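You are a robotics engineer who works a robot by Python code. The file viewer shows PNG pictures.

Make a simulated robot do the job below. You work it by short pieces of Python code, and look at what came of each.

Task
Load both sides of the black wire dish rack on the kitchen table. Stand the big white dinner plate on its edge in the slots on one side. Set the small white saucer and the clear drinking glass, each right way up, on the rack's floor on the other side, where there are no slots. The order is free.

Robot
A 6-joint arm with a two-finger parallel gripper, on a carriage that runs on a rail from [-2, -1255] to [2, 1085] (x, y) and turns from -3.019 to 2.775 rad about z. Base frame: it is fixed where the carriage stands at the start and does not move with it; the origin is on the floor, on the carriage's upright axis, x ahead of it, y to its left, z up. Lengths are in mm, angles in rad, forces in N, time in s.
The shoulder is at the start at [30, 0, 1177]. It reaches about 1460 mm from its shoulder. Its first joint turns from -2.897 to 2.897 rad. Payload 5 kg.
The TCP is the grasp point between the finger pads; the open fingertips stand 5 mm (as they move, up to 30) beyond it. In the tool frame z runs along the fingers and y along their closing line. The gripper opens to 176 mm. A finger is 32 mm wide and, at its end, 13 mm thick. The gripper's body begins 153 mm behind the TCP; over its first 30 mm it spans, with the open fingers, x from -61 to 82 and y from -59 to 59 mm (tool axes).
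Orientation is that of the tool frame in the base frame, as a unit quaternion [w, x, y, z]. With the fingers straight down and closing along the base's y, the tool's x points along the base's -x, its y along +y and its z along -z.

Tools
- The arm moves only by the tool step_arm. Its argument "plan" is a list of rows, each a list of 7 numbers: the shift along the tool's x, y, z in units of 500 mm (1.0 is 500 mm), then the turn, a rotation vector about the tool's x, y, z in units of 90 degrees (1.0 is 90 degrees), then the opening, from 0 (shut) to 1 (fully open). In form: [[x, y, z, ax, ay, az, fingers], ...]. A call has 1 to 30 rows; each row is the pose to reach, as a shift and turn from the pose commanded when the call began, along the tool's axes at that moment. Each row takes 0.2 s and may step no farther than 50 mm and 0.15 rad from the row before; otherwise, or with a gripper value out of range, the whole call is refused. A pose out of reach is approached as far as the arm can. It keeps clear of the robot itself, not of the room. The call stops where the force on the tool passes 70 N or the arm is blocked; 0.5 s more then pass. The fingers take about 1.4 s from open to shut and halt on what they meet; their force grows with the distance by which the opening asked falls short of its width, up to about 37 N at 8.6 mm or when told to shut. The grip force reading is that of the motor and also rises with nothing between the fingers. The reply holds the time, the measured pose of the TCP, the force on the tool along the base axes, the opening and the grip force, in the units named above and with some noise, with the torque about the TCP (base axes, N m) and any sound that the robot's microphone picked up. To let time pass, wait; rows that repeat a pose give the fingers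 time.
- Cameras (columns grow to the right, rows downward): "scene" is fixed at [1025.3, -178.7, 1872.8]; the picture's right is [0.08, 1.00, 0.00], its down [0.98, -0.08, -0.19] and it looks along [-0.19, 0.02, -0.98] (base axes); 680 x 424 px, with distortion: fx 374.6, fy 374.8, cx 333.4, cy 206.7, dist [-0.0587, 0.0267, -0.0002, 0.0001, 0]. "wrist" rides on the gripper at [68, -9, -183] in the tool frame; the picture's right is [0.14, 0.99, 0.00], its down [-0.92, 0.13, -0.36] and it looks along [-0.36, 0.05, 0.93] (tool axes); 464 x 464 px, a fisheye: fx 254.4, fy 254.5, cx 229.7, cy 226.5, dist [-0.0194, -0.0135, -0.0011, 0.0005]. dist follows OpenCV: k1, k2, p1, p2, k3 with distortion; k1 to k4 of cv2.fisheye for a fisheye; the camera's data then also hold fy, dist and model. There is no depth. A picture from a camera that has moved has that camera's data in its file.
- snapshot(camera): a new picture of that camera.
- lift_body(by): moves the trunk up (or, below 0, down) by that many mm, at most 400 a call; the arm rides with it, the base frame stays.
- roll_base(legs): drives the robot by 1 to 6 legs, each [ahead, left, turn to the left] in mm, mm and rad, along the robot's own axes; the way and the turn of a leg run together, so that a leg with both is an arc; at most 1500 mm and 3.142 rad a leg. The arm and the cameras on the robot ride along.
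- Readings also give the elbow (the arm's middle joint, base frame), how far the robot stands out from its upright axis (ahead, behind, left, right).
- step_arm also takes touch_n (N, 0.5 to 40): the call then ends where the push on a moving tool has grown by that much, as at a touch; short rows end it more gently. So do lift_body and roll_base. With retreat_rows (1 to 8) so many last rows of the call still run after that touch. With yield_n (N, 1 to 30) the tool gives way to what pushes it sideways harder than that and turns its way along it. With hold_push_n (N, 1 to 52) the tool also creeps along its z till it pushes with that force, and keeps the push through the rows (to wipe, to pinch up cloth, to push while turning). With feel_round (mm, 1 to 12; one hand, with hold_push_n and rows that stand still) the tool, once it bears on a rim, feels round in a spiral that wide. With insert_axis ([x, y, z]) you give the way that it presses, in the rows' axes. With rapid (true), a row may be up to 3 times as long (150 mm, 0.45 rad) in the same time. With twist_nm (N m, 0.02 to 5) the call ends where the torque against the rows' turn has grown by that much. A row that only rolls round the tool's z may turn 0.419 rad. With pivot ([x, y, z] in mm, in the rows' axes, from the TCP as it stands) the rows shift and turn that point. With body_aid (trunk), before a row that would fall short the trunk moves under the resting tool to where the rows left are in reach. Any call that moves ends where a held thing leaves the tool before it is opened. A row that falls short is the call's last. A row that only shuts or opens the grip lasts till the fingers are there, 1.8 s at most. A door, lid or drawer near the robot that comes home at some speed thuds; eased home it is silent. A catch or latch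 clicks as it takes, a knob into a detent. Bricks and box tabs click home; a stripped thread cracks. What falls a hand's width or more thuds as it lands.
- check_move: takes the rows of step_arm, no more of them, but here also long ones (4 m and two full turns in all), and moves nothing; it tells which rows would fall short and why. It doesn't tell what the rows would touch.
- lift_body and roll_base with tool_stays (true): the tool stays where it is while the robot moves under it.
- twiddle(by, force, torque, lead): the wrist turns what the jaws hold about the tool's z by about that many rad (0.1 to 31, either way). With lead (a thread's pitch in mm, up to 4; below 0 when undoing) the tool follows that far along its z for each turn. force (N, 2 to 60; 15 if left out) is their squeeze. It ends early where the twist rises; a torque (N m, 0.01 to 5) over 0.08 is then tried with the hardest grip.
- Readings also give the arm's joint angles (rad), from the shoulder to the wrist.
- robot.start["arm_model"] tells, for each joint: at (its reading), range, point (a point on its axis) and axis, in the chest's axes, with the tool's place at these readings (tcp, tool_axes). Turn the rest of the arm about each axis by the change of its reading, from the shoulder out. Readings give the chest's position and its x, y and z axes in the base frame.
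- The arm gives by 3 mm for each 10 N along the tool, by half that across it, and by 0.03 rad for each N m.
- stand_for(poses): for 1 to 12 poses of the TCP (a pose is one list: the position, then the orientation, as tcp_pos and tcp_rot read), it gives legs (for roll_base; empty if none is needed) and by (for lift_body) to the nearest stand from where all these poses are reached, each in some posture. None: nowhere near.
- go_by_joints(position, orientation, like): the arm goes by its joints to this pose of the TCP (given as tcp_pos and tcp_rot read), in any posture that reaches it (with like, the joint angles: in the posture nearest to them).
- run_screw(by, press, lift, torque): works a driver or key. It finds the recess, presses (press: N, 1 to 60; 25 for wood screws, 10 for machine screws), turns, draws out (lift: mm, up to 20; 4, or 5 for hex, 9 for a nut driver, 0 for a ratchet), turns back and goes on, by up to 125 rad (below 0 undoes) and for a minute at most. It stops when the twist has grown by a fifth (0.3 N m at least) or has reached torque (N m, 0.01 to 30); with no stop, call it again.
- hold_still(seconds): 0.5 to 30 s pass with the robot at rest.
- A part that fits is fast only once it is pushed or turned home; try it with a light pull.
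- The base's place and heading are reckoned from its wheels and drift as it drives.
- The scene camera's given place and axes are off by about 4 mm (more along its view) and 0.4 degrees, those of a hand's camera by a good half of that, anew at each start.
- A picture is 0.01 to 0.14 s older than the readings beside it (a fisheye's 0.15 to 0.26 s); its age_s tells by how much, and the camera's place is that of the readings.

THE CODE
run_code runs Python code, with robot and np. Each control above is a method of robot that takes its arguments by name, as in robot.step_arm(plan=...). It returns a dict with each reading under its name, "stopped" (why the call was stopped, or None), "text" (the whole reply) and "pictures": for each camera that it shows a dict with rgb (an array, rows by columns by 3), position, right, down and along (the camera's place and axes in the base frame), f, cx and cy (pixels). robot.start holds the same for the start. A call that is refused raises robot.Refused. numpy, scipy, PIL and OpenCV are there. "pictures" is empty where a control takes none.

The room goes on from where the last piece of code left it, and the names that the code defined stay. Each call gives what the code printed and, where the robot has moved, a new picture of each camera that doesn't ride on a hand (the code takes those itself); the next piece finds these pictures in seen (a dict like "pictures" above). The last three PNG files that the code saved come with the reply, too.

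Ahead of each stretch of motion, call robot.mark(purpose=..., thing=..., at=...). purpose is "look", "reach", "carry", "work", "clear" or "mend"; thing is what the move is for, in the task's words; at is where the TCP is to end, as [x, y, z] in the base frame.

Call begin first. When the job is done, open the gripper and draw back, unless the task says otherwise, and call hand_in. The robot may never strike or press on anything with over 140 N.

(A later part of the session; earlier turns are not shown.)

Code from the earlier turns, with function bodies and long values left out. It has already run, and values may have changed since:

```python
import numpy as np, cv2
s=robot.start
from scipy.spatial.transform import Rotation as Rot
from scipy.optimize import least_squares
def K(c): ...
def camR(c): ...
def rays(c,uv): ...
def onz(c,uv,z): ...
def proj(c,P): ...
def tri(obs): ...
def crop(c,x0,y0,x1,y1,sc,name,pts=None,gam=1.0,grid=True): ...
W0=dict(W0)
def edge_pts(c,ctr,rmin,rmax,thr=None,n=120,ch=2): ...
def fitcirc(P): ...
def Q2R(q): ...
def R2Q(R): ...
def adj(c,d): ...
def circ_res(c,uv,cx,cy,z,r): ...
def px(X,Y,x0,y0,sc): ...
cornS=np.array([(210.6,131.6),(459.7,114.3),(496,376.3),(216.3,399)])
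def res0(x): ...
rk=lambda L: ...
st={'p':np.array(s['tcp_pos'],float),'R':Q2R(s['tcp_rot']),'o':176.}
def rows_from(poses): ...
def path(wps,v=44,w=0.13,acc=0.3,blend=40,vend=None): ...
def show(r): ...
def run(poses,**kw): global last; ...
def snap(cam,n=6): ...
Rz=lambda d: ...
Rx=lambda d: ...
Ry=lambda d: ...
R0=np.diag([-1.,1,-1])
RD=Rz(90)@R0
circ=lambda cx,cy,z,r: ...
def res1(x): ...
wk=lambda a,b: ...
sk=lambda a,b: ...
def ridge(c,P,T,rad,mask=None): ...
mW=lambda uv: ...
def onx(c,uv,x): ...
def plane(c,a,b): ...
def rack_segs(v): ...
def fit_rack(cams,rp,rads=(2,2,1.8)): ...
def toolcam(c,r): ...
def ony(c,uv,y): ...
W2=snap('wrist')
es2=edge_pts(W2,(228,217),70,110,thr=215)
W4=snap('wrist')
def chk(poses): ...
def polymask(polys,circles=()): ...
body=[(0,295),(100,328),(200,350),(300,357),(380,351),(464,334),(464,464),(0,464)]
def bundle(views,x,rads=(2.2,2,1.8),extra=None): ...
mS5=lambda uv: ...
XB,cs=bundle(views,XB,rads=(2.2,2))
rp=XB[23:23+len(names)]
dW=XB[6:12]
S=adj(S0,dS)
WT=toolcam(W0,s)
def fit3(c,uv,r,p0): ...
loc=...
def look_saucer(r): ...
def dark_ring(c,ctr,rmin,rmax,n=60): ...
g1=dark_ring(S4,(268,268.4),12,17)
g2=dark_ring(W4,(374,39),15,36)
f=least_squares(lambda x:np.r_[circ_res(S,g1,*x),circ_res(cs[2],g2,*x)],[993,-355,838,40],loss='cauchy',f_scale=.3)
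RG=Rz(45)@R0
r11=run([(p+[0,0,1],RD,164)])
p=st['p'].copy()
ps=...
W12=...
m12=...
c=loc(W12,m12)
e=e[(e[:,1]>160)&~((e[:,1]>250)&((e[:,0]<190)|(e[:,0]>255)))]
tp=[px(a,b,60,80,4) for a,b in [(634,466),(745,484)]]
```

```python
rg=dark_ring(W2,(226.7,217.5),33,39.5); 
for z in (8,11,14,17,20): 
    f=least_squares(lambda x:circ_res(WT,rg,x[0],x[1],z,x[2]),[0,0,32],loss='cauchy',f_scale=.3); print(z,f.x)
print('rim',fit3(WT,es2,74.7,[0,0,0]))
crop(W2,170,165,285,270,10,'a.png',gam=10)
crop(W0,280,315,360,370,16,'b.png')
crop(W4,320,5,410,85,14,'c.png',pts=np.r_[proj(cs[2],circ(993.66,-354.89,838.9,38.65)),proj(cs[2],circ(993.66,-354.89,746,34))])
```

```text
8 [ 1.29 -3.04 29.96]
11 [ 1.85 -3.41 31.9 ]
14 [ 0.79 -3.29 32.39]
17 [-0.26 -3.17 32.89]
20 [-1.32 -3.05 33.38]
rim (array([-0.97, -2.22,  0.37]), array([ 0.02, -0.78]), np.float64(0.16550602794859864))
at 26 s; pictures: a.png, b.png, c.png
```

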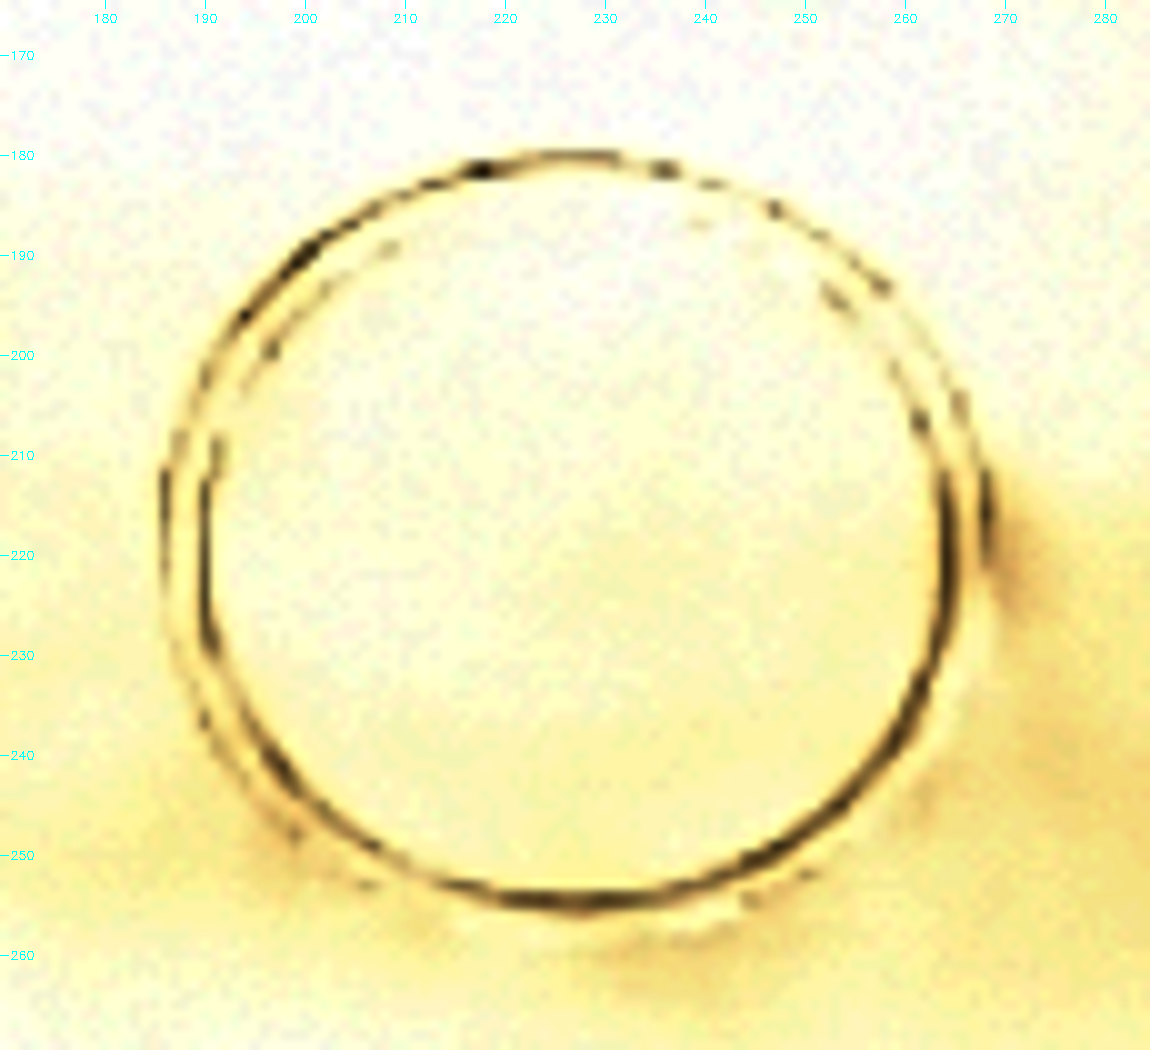

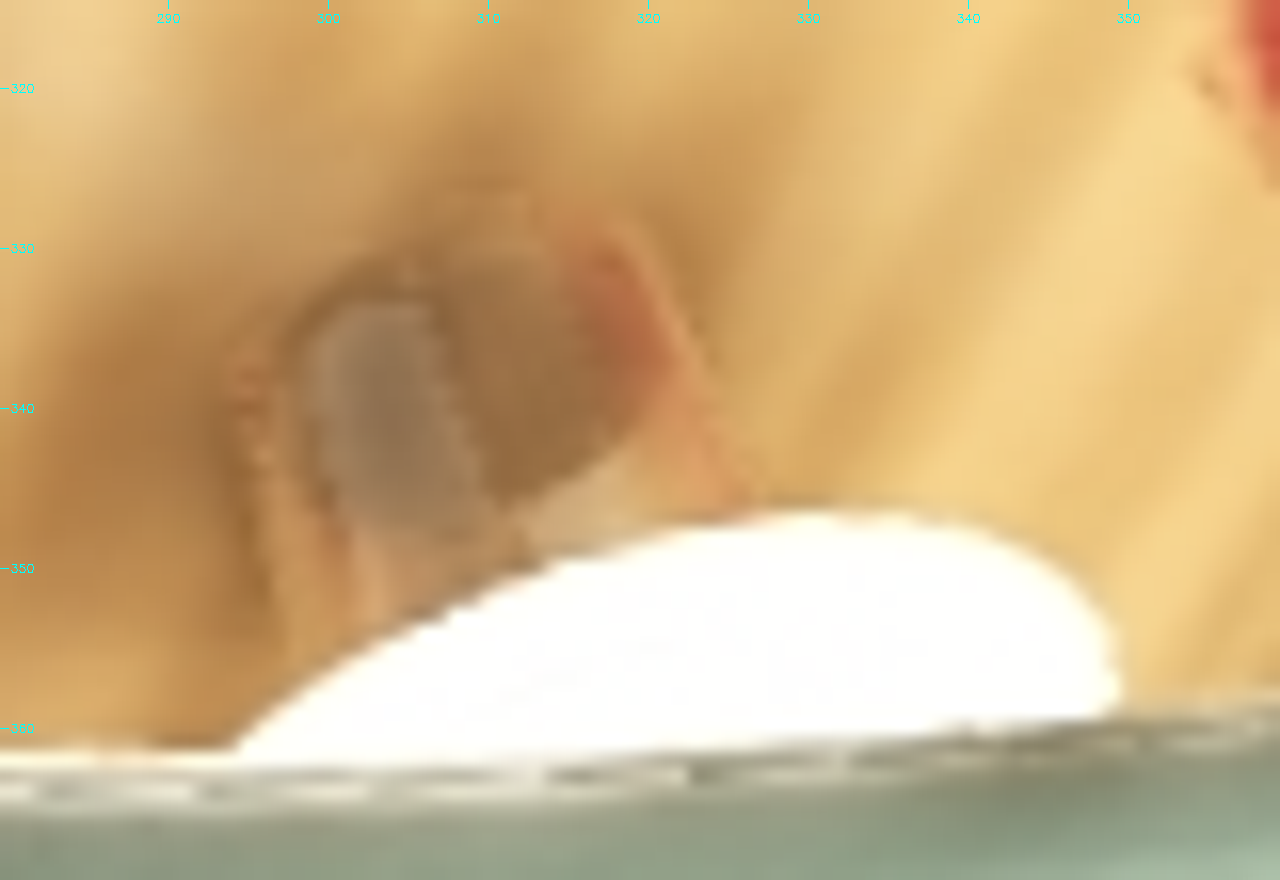

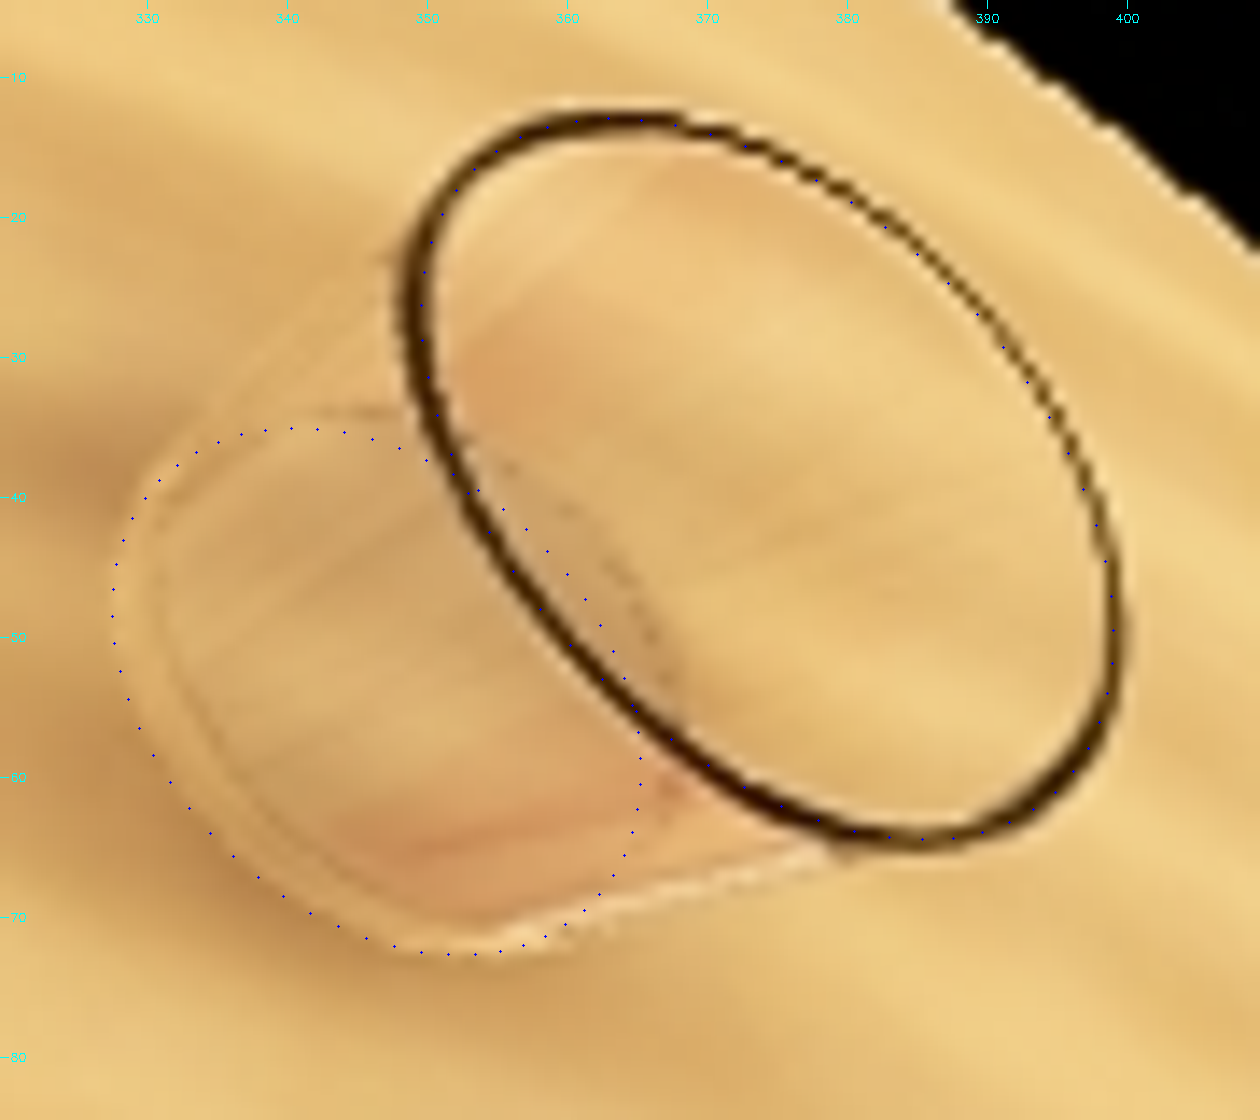

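```python
st['R']=RD; p=st['p'].copy()
r13=run([(p+[0,0,-2],RD,24),(p+[0,0,-4.5],RD,24),(p+[0,0,-7],RD,24)])
W13=snap('wrist')
c=loc(W13,m12); e=edge_pts(W13,(227,226),72,100,thr=170)
e=e[(e[:,1]>160)&~((e[:,1]>250)&((e[:,0]<190)|(e[:,0]>255)))]
print(fit3(c,e,74.7,[1139,-63,793]))
crop(W13,60,80,400,370,4,'a.png',pts=e)
```

```text
{'stopped': None, 'time_s': 27.2, 'tcp_pos': [1139.9, -79.2, 810.9], 'tcp_rot': [0.0, 0.708, -0.706, 0.003], 'contact_force': [-2.1, 0.7, 15.9], 'moment': [-0.22, 0.16, -0.03], 'opening': 23.3, 'grip_force': 0.1, 'joint angles': [0.072, 1.408, 0.0, 0.461, -0.003, 1.267, -1.641]}
  > joints allow a turn about the tool's z of: [4.538, -1.222]
view offset [ 0.8   0.56 -1.19  0.1  -0.38 -0.08] 196
(array([1140.28,  -64.75,  793.39]), array([-1.01,  2.29]), np.float64(1.0152090791710073))
at 27 s; pictures: scene, a.png
```

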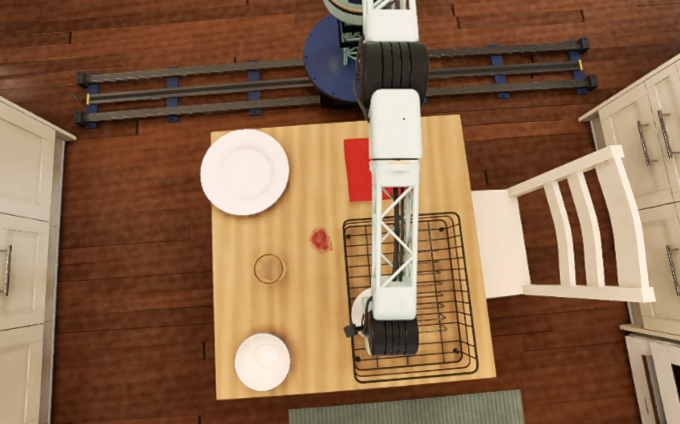

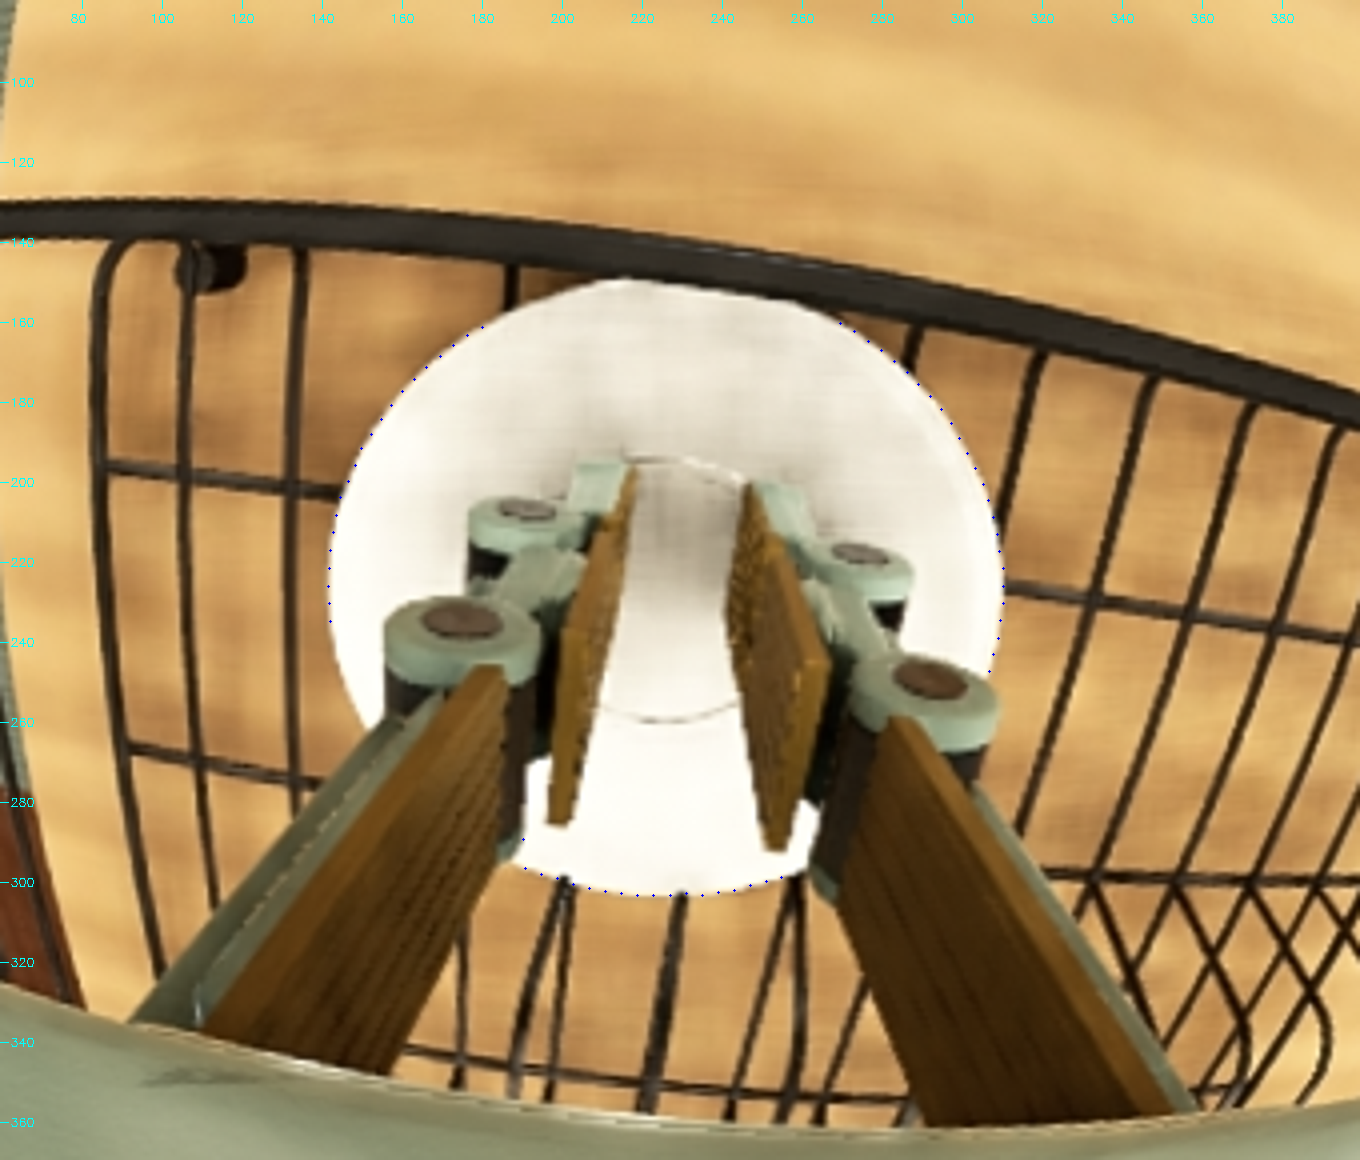

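```python
robot.mark(purpose='reach',thing='clear drinking glass',at=[994,-355,836])
p=st['p'].copy()
ps=path([([p[0]-4,p[1],935],RD,45),([995,-354.5,925],RG,108),([995,-354.5,882],RG,108)],v=42,blend=32)
if chk(ps):
    r14=run(ps)
    W14=snap('wrist'); S14=snap('scene'); c=adj(W14,dW)
    ctr=proj(c,[993.66,-354.89,838.9])[0]; g3=dark_ring(W14,ctr,35,48)
    f=least_squares(lambda x:circ_res(c,g3,x[0],x[1],838.9,x[2]),[993,-355,40],loss='cauchy',f_scale=.3); print('glass rim',f.x)
    crop(W14,0,40,464,400,3,'a.png',pts=g3); crop(S14,330,200,500,395,6,'b.png')
```

```text
every row is in reach
{'stopped': None, 'time_s': 30.5, 'tcp_pos': [993.0, -352.1, 880.2], 'tcp_rot': [0.002, -0.384, 0.923, 0.0], 'contact_force': [0.5, 0.1, 0.1], 'moment': [-0.01, 0.04, -0.01], 'opening': 108.5, 'grip_force': 0.1, 'joint angles': [0.353, 1.112, 0.0, 1.021, 0.003, 1.005, -1.141]}
  > joints allow a turn about the tool's z of: [4.014, -1.745]
glass rim [ 992.53 -353.59   38.19]
at 31 s; pictures: scene, a.png, b.png
```

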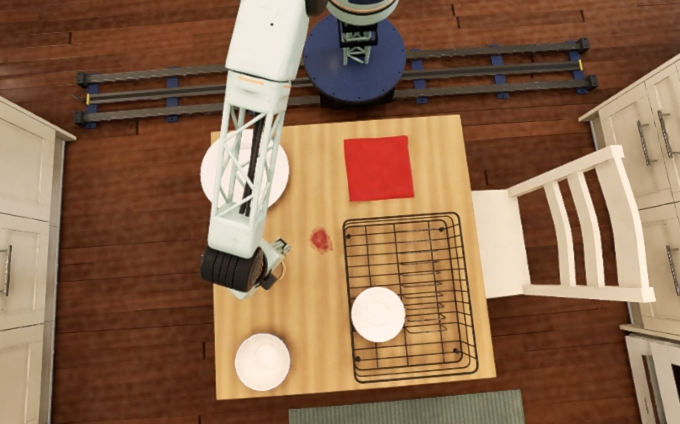

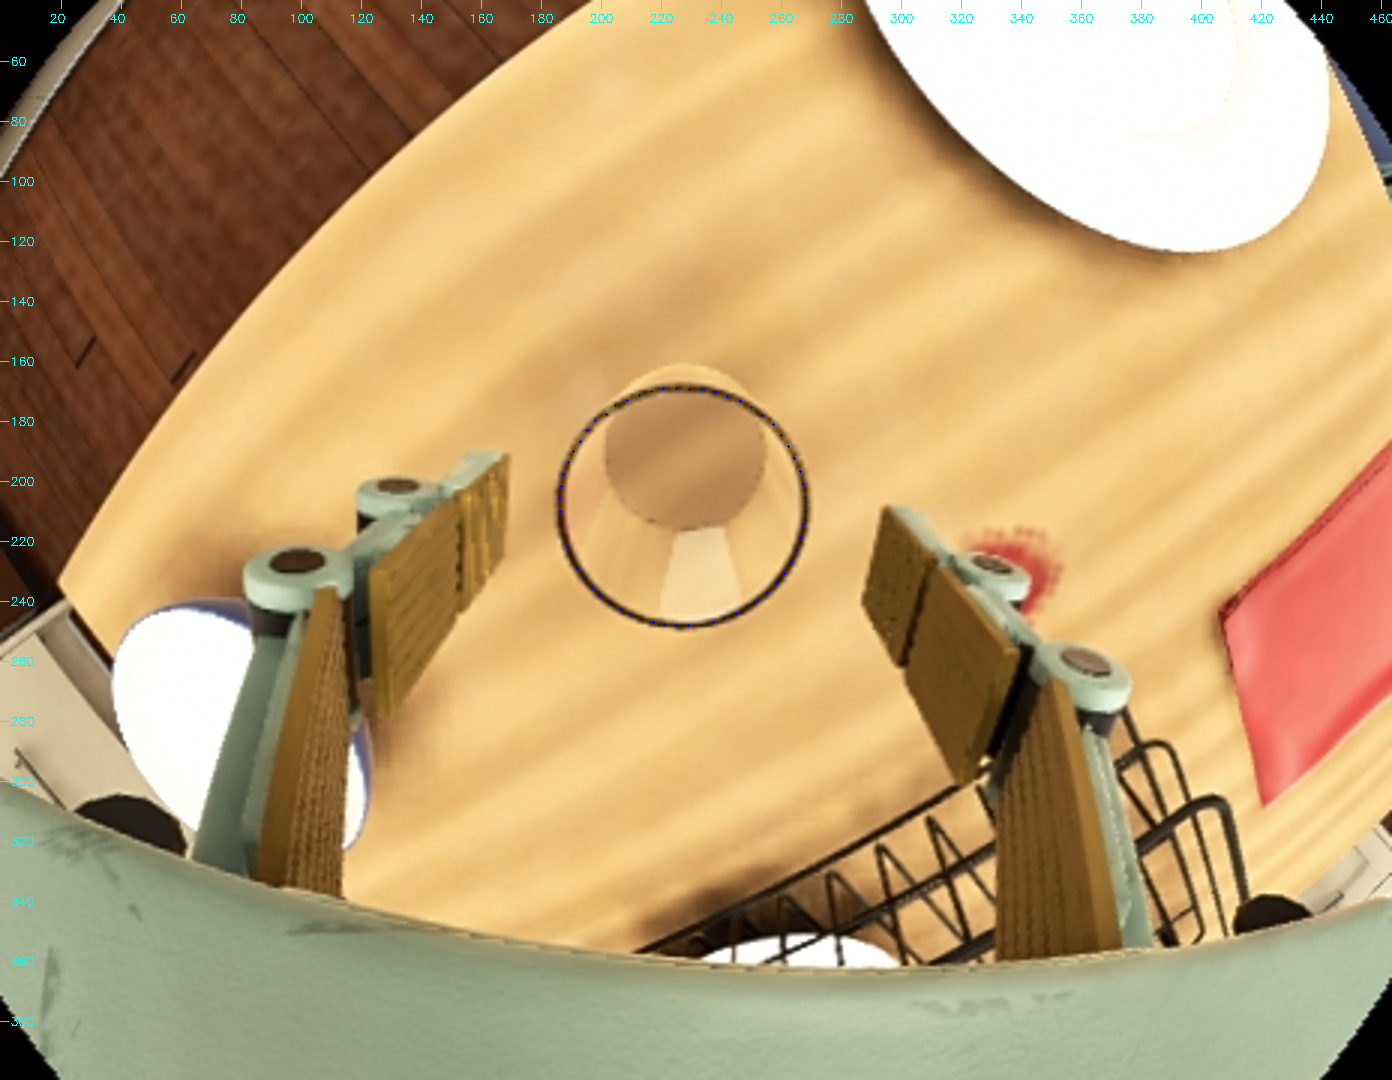

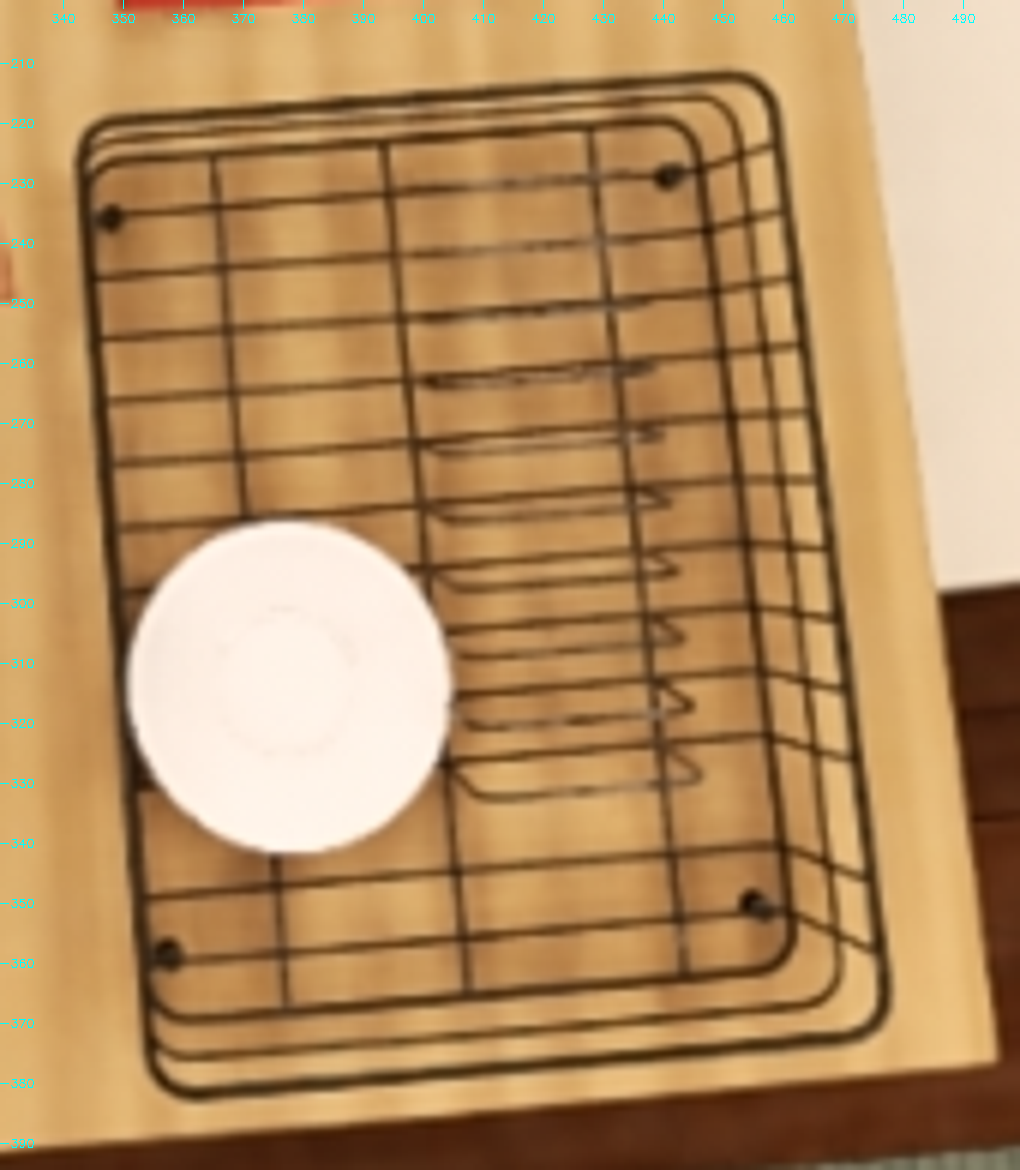

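```python
st['p']=st['p']+[-1.5,2,-1.5]
ps=path([([993.2,-354,836],RG,94)],v=20,acc=.5)
ps+=[(ps[-1][0],RG,83),(ps[-1][0],RG,72.5)]
r15=run(ps)
W15=snap('wrist'); crop(W15,100,120,360,340,5,'a.png')
```

```text
{'stopped': None, 'time_s': 32.6, 'tcp_pos': [992.5, -356.5, 836.5], 'tcp_rot': [0.001, -0.384, 0.923, 0.002], 'contact_force': [-1.0, -0.8, -0.8], 'moment': [-0.04, 0.0, 0.0], 'opening': 78.6, 'grip_force': 20.1, 'joint angles': [0.356, 1.157, 0.0, 1.011, 0.003, 0.974, -1.145]}
  > mean force: [-0.37, 0.27, 0.06]
  > joints allow a turn about the tool's z of: [4.014, -1.745]
at 33 s; pictures: scene, a.png
```

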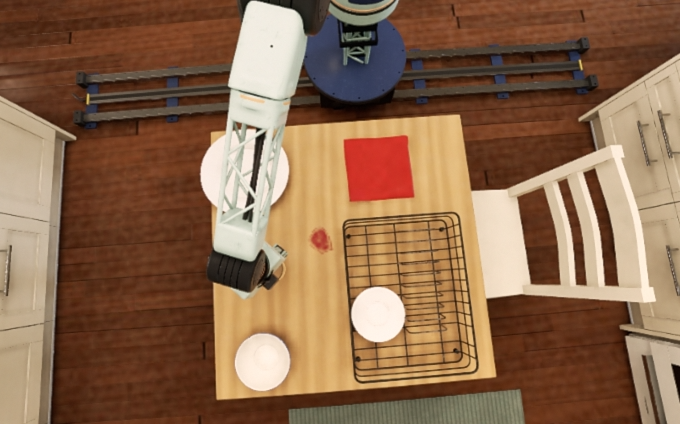

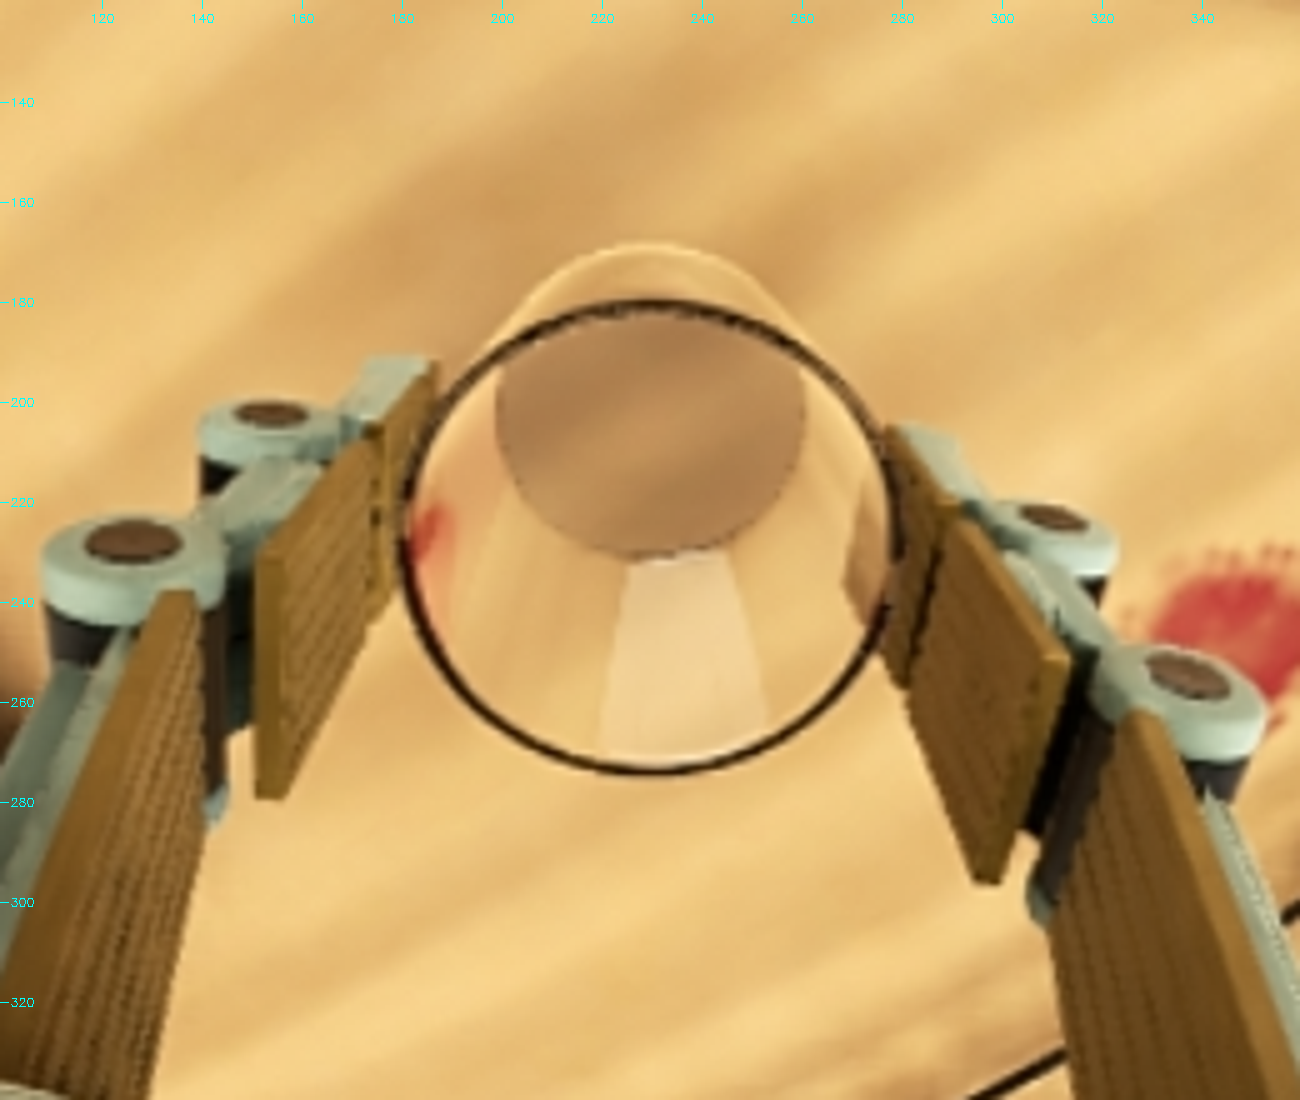

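```python
g4=dark_ring(W15,(230,227),43,53)
f=least_squares(lambda x:circ_res(WT,g4,x[0],x[1],-2.4,x[2]),[0,0,40],loss='cauchy',f_scale=.3); print(f.x)
off=RG@[f.x[0],f.x[1],0]; tg=np.array([960.5,-72,0])-off; print(tg)
robot.mark(purpose='carry',thing='clear drinking glass',at=[tg[0],tg[1],862])
ps=path([([993,-345,950],RG,71),([985,-270,1000],None,None),([tg[0],tg[1],1000],None,None),([tg[0],tg[1],873],None,None)],v=36,blend=34,acc=.25)
if chk(ps):
    r16=run(ps)
    W16=snap('wrist'); crop(W16,0,0,464,400,3,'a.png',pts=proj(adj(W16,dW),np.r_[rack_segs(rp)[0]]))
```

```text
[-2.06 -0.59 38.43]
[958.62 -73.04   0.  ]
every row is in reach
{'stopped': None, 'time_s': 36.6, 'tcp_pos': [957.5, -74.3, 873.2], 'tcp_rot': [0.0, -0.384, 0.923, 0.0], 'contact_force': [-1.1, -0.2, -1.9], 'moment': [-0.01, 0.0, 0.01], 'opening': 78.6, 'grip_force': 21.9, 'joint angles': [0.079, 0.976, 0.0, 1.37, 0.0, 0.796, -0.866]}
  > joints allow a turn about the tool's z of: [3.84, -2.094]
at 37 s; pictures: scene, a.png
```

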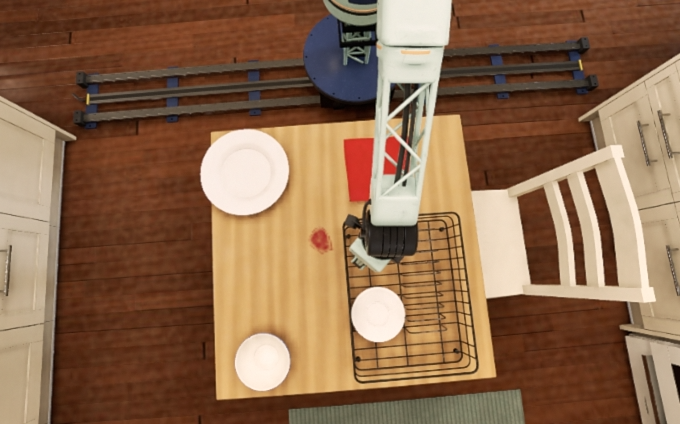

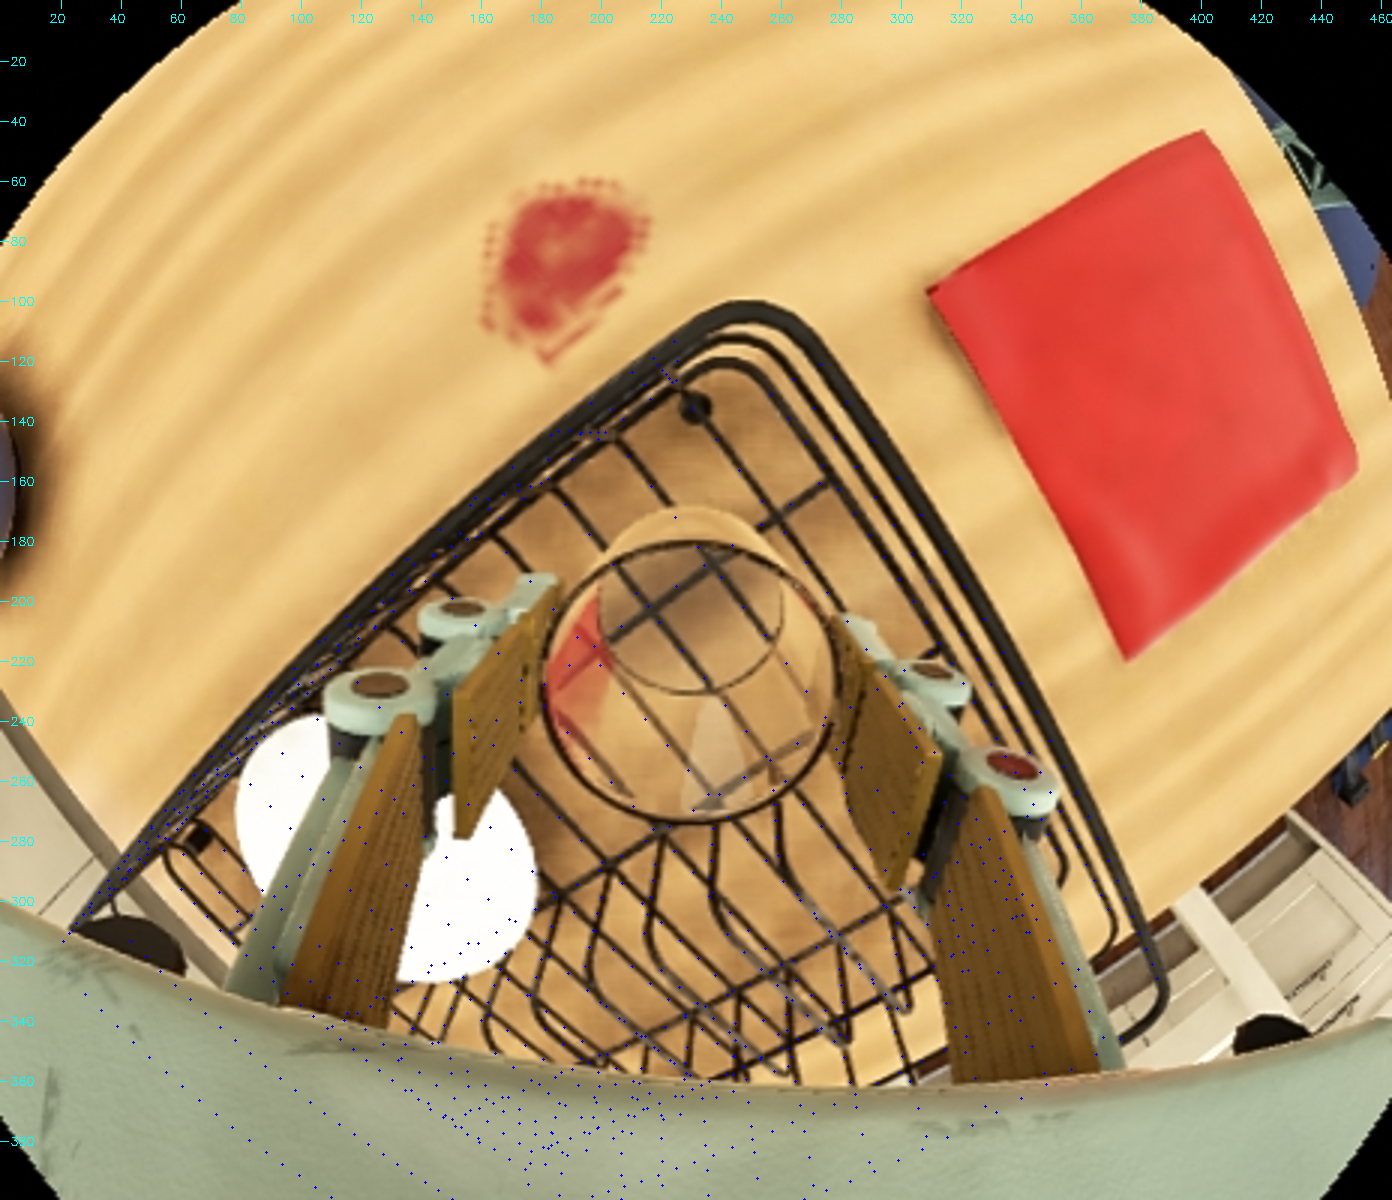

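```python
p=st['p'].copy()
r17=run(path([(p+[0,0,-18],None,None)],v=2.5,acc=1),touch_n=3.5)
W17=snap('wrist'); crop(W17,100,100,360,340,5,'a.png')
```

```text
{'stopped': "stopped in row 8: the force on the tool changed by as much as was asked; the commanded pose now lies on the row's line, as far along as the tool got", 'time_s': 38.7, 'tcp_pos': [959.6, -75.0, 860.6], 'tcp_rot': [0.0, -0.384, 0.923, 0.0], 'contact_force': [0.0, 0.0, -2.0], 'moment': [0.0, 0.03, 0.0], 'opening': 78.6, 'grip_force': 22.1, 'joint angles': [0.08, 0.991, 0.0, 1.368, 0.0, 0.784, -0.867]}
  > joints allow a turn about the tool's z of: [3.84, -2.094]
  > stopped in row 8: the force on the tool changed by as much as was asked; the commanded pose now lies on the row's line, as far along as the tool got
at 39 s; pictures: scene, a.png
```

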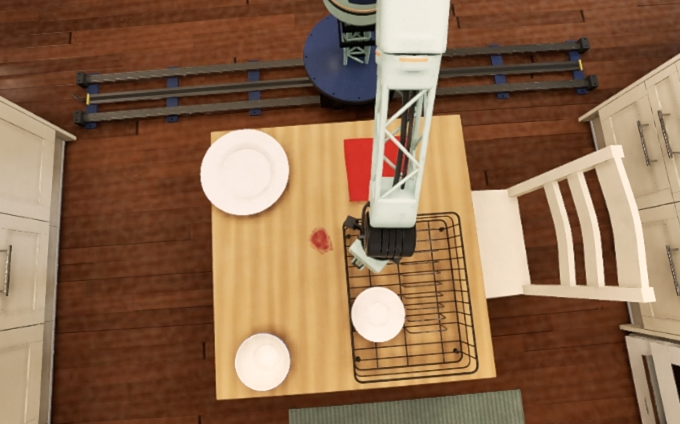

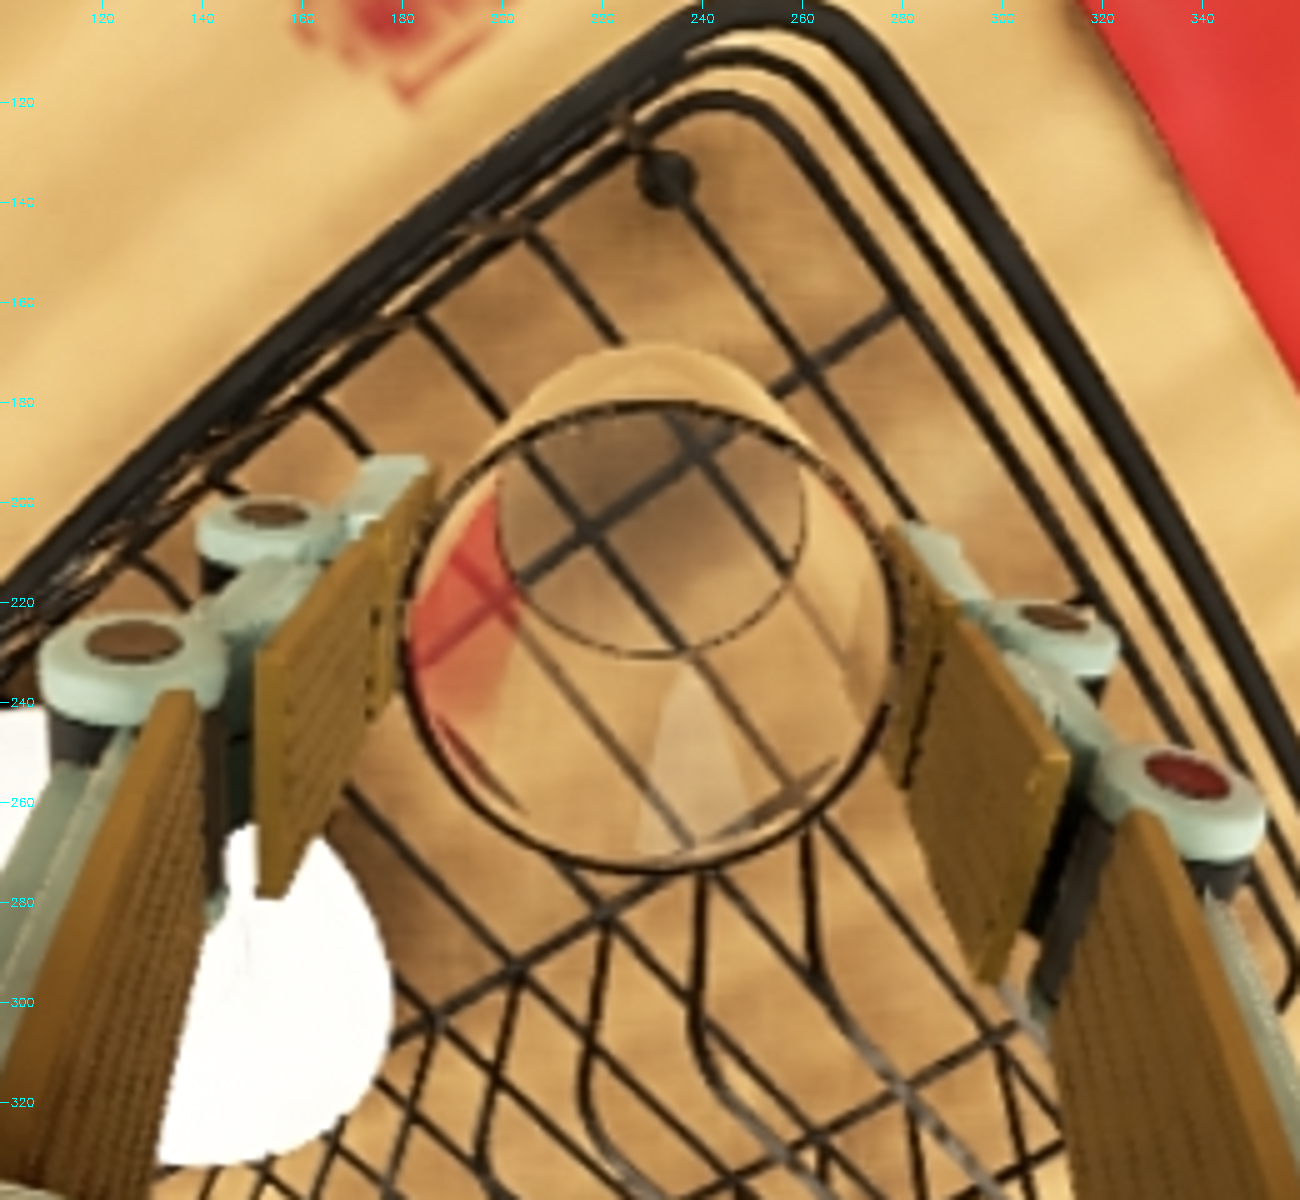

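```python
st['R']=RG; p=st['p'].copy()
al=12; RP=Rx(90-al)@R0; print(RP)
edge=np.array([695.4,-559.7,772.5])
pre=edge+RP@[0,4,7-60]; gr=edge+RP@[0,3,7]
rel=[(p+[0,0,-.8],RG,94)]
sv=dict(st); st.update(p=rel[0][0],o=94)
ps=path([(p+[0,0,85],RG,94),([715,-590,880],Rx(70)@Rz(4)@R0,26),(pre+[0,-12,12],RP,20),(pre,RP,20)],v=44,blend=32)
st.update(sv); print(len(ps))
chk(rel+ps+[(gr,RP,20)])
print(robot.stand_for(poses=[list(pre)+R2Q(RP),list(gr)+R2Q(RP)])['text'])
for q in ps: print(q[0],(q[0]+q[1]@[0,-q[2]/2-13,28]),round(q[2]))
print(onz(S,cornS,745.6), onz(S,[(65,140),(52,420)],0))
```

```text
[[-1.    0.    0.  ]
 [ 0.    0.21  0.98]
 [ 0.    0.98 -0.21]]
20
would fall short: row 16, 17, 18, 19, 20, 21, 22 (row 16: joint 5 at its end (1 is at the shoulder); short by 10.0 mm and 0.017 rad; no clear posture reaches the last pose from here; it does with the tool turned by [0.0, -0.105, -0.506] rad about the base axes; with body_aid the robot looks for a place from which the rows are in reach)
legs: [[-0.6, -376.5, 0.0]]
by: -100.0
[959.6  -75.   872.85] [1002.03 -117.43  844.85] 94
[959.6  -75.   898.96] [1002.03 -117.43  870.96] 94
[957.37 -79.7  932.29] [ 999.44 -122.06  903.67] 94
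[ 944.24 -107.33  941.48] [ 982.75 -147.6   909.42] 90
[ 925.7  -146.38  936.51] [ 959.54 -183.41  900.12] 85
[ 907.15 -185.43  931.53] [ 936.48 -218.61  891.52] 79
[ 888.61 -224.47  926.56] [ 913.62 -253.29  883.65] 74
[ 870.06 -263.52  921.59] [ 891.01 -287.56  876.55] 69
[ 851.52 -302.57  916.61] [ 868.7  -321.53  870.22] 64
[ 832.97 -341.61  911.64] [ 846.74 -355.3   864.69] 59
[ 814.43 -380.66  906.67] [ 825.16 -388.99  859.92] 54
[ 795.88 -419.7   901.69] [ 804.   -422.7   855.91] 48
[ 777.34 -458.75  896.72] [ 783.26 -456.54  852.61] 43
[ 758.79 -497.8   891.74] [ 762.96 -490.62  849.98] 38
[ 740.25 -536.84  886.77] [ 743.12 -525.03  847.95] 33
[ 722.22 -574.56  879.81] [ 724.2  -558.56  844.47] 28
[ 708.95 -600.05  854.66] [ 710.12 -580.88  822.36] 24
[ 700.51 -613.44  819.69] [ 700.92 -592.06  789.85] 21
[ 695.8  -618.    797.02] [ 695.83 -595.48  768.63] 20
[ 695.4  -610.71  787.43] [ 695.4  -588.1   759.11] 20
[[ 549.43 -533.44  745.6 ]
 [ 553.04  263.18  745.6 ]
 [1347.51  259.6   745.6 ]
 [1344.44 -536.3   745.6 ]] [[  210.77 -1559.21     0.  ]
 [ 1600.29 -1555.91     0.  ]]
at 39 s; pictures: scene
```

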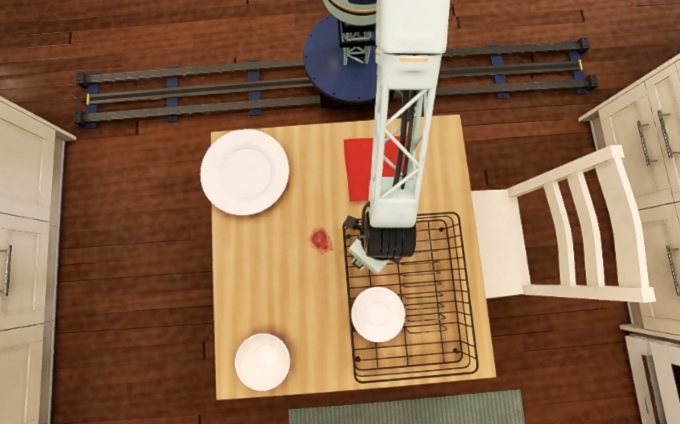

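```python
am=s['arm_model']; AX=np.array(am['axis']);PT=np.array(am['point']);Q0=np.array(am['at']);RNG=np.array(am['range'])
def fk(q):
    R=np.eye(3);t=np.zeros(3);pts=[]
    for i in range(7):
        pts.append(R@PT[i]+t)
        if i==2: continue
        Ri=Rot.from_rotvec(AX[i]/np.linalg.norm(AX[i])*(q[i]-Q0[i])).as_matrix(); t=t+R@(PT[i]-Ri@PT[i]); R=R@Ri
    return R@am['tcp']+t,R@np.array(am['tool_axes']).T,np.array(pts)
def ik(p,R,q0,by=0,bz=0):
    ch=np.array([0,1.3+by,1177.2+bz])
    def rr(q):
        a,B,_=fk(q); return np.r_[a+ch-p,300*Rot.from_matrix(B.T@R).as_rotvec(),q[2]]
    f=least_squares(rr,q0); return f.x,np.abs(f.fun).max()
qn=np.array(r17['joint angles']); print(ik(p,RG,qn))
RS=lambda lean:Ry(-(al+lean))@RD
print(RS(0))
for by in (0,-250,-350,-400,-450,-500,-550):
    for bz in (0,-100):
        q=qn
        for a in ps: q,e=ik(a[0],a[1],q,by,bz)
        q2,e2=ik(np.array([1025,33,1140]),RS(5),qn,by,bz); q3,e3=ik(np.array([1045,33,1030]),RS(-2),qn,by,bz)
        print(by,bz,q,round(e),q2[3].round(2),round(e2),q3[3].round(2),round(e3))
```

```text
(array([ 0.08,  0.99,  0.  ,  1.36,  0.  ,  0.78, -0.87]), np.float64(2.2737367544323206e-13))
[[-0.   -0.98  0.21]
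 [-1.    0.    0.  ]
 [-0.   -0.21 -0.98]]
0 0 [ 0.97  1.76 -0.    0.16  0.87  2.21 -0.75] 33 1.34 0 1.22 0
0 -100 [ 0.97  1.68 -0.    0.16  0.94  2.3  -0.66] 24 1.22 0 1.13 0
-250 0 [ 0.8   1.44  0.    1.09  0.77  1.81 -1.15] 0 1.19 0 1.07 0
-250 -100 [ 0.8   1.3   0.    1.19  0.78  1.83 -1.12] 0 1.06 0 0.97 0
-350 0 [ 0.72  1.37 -0.    1.33  0.83  1.66 -1.24] 0 1.06 0 0.92 0
-350 -100 [ 0.72  1.23  0.    1.42  0.83  1.69 -1.21] 0 0.92 0 0.8 0
-400 0 [ 0.68  1.34 -0.    1.43  0.87  1.6  -1.28] 0 0.98 0 0.82 0
-400 -100 [ 0.68  1.2   0.    1.52  0.87  1.63 -1.25] 0 0.81 0 0.68 0
-450 0 [ 0.63  1.32 -0.    1.51  0.91  1.55 -1.33] 0 0.87 0 0.69 0
-450 -100 [ 0.63  1.18 -0.    1.6   0.91  1.58 -1.28] 0 0.68 0 0.51 0
-500 0 [ 0.58  1.31  0.    1.59  0.96  1.5  -1.37] 0 0.73 0 0.48 0
-500 -100 [ 0.58  1.16  0.    1.68  0.96  1.53 -1.32] 0 0.47 0 0.16 3
-550 0 [ 0.53  1.3  -0.    1.66  1.02  1.46 -1.41] 0 0.52 0 0.16 5
-550 -100 [ 0.53  1.15 -0.    1.74  1.01  1.49 -1.36] 0 0.16 5 0.16 13
at 39 s; pictures: none, as the robot has not moved
```

```python
robot.mark(purpose='clear',thing='clear drinking glass',at=[960,-75,945])
r18=run(rel)
r18=run(path([(p+[0,0,85],RG,94)],v=32,acc=.4))
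W18=snap('wrist'); crop(W18,0,0,464,400,3,'a.png')
robot.mark(purpose='reach',thing='big white dinner plate',at=[float(v) for v in gr])
r19=robot.roll_base(legs=[[0,-320,0]]); print(r19['text'])
W19=snap('wrist'); S19=snap('scene'); crop(W19,0,0,464,400,3,'b.png',pts=proj(adj(W19,dW),np.r_[rack_segs(rp)[0],circ(695.4,-425.1,775.15,134.6)]))
```

```text
{'stopped': None, 'time_s': 39.3, 'tcp_pos': [959.3, -75.0, 860.5], 'tcp_rot': [0.0, -0.384, 0.923, 0.001], 'contact_force': [-0.1, 0.1, -0.5], 'moment': [0.0, -0.06, 0.01], 'opening': 93.9, 'grip_force': 0.0, 'joint angles': [0.08, 0.993, 0.0, 1.363, 0.0, 0.785, -0.867]}
  > joints allow a turn about the tool's z of: [3.84, -2.094]
{'stopped': None, 'time_s': 40.7, 'tcp_pos': [960.5, -74.1, 945.8], 'tcp_rot': [0.0, -0.384, 0.923, 0.0], 'contact_force': [-0.1, -0.5, -0.6], 'moment': [-0.04, 0.0, 0.0], 'opening': 93.9, 'grip_force': 0.1, 'joint angles': [0.08, 0.909, 0.0, 1.346, 0.0, 0.887, -0.867]}
  > joints allow a turn about the tool's z of: [3.84, -2.094]
time_s: 43.0
tcp_pos: [958.4, -382.9, 945.9]
tcp_rot: [0.0, -0.384, 0.923, 0.0]
contact_force: [0.4, -0.2, 0.2]
moment: [0.0, -0.04, 0.0]
opening: 93.9
grip_force: 0.1
joint angles: [0.08, 0.909, 0.0, 1.346, 0.0, 0.887, -0.867]
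elbow: [566.7, -351.1, 1538.9]
trunk travel left (down, up): [-145.0, 205.0]
robot x, y, heading: [1.1, -313.6, -0.002]
stands out: [1030.0, 247.0, 1623.0, 1178.0]
chest position: [-2.3, -308.2, 1178.2]
chest axes: [[1.0, -0.0002, 0.0001], [0.0002, 1.0, 0.0], [-0.0001, 0.0, 1.0]]
at 43 s; pictures: scene, a.png, b.png
```

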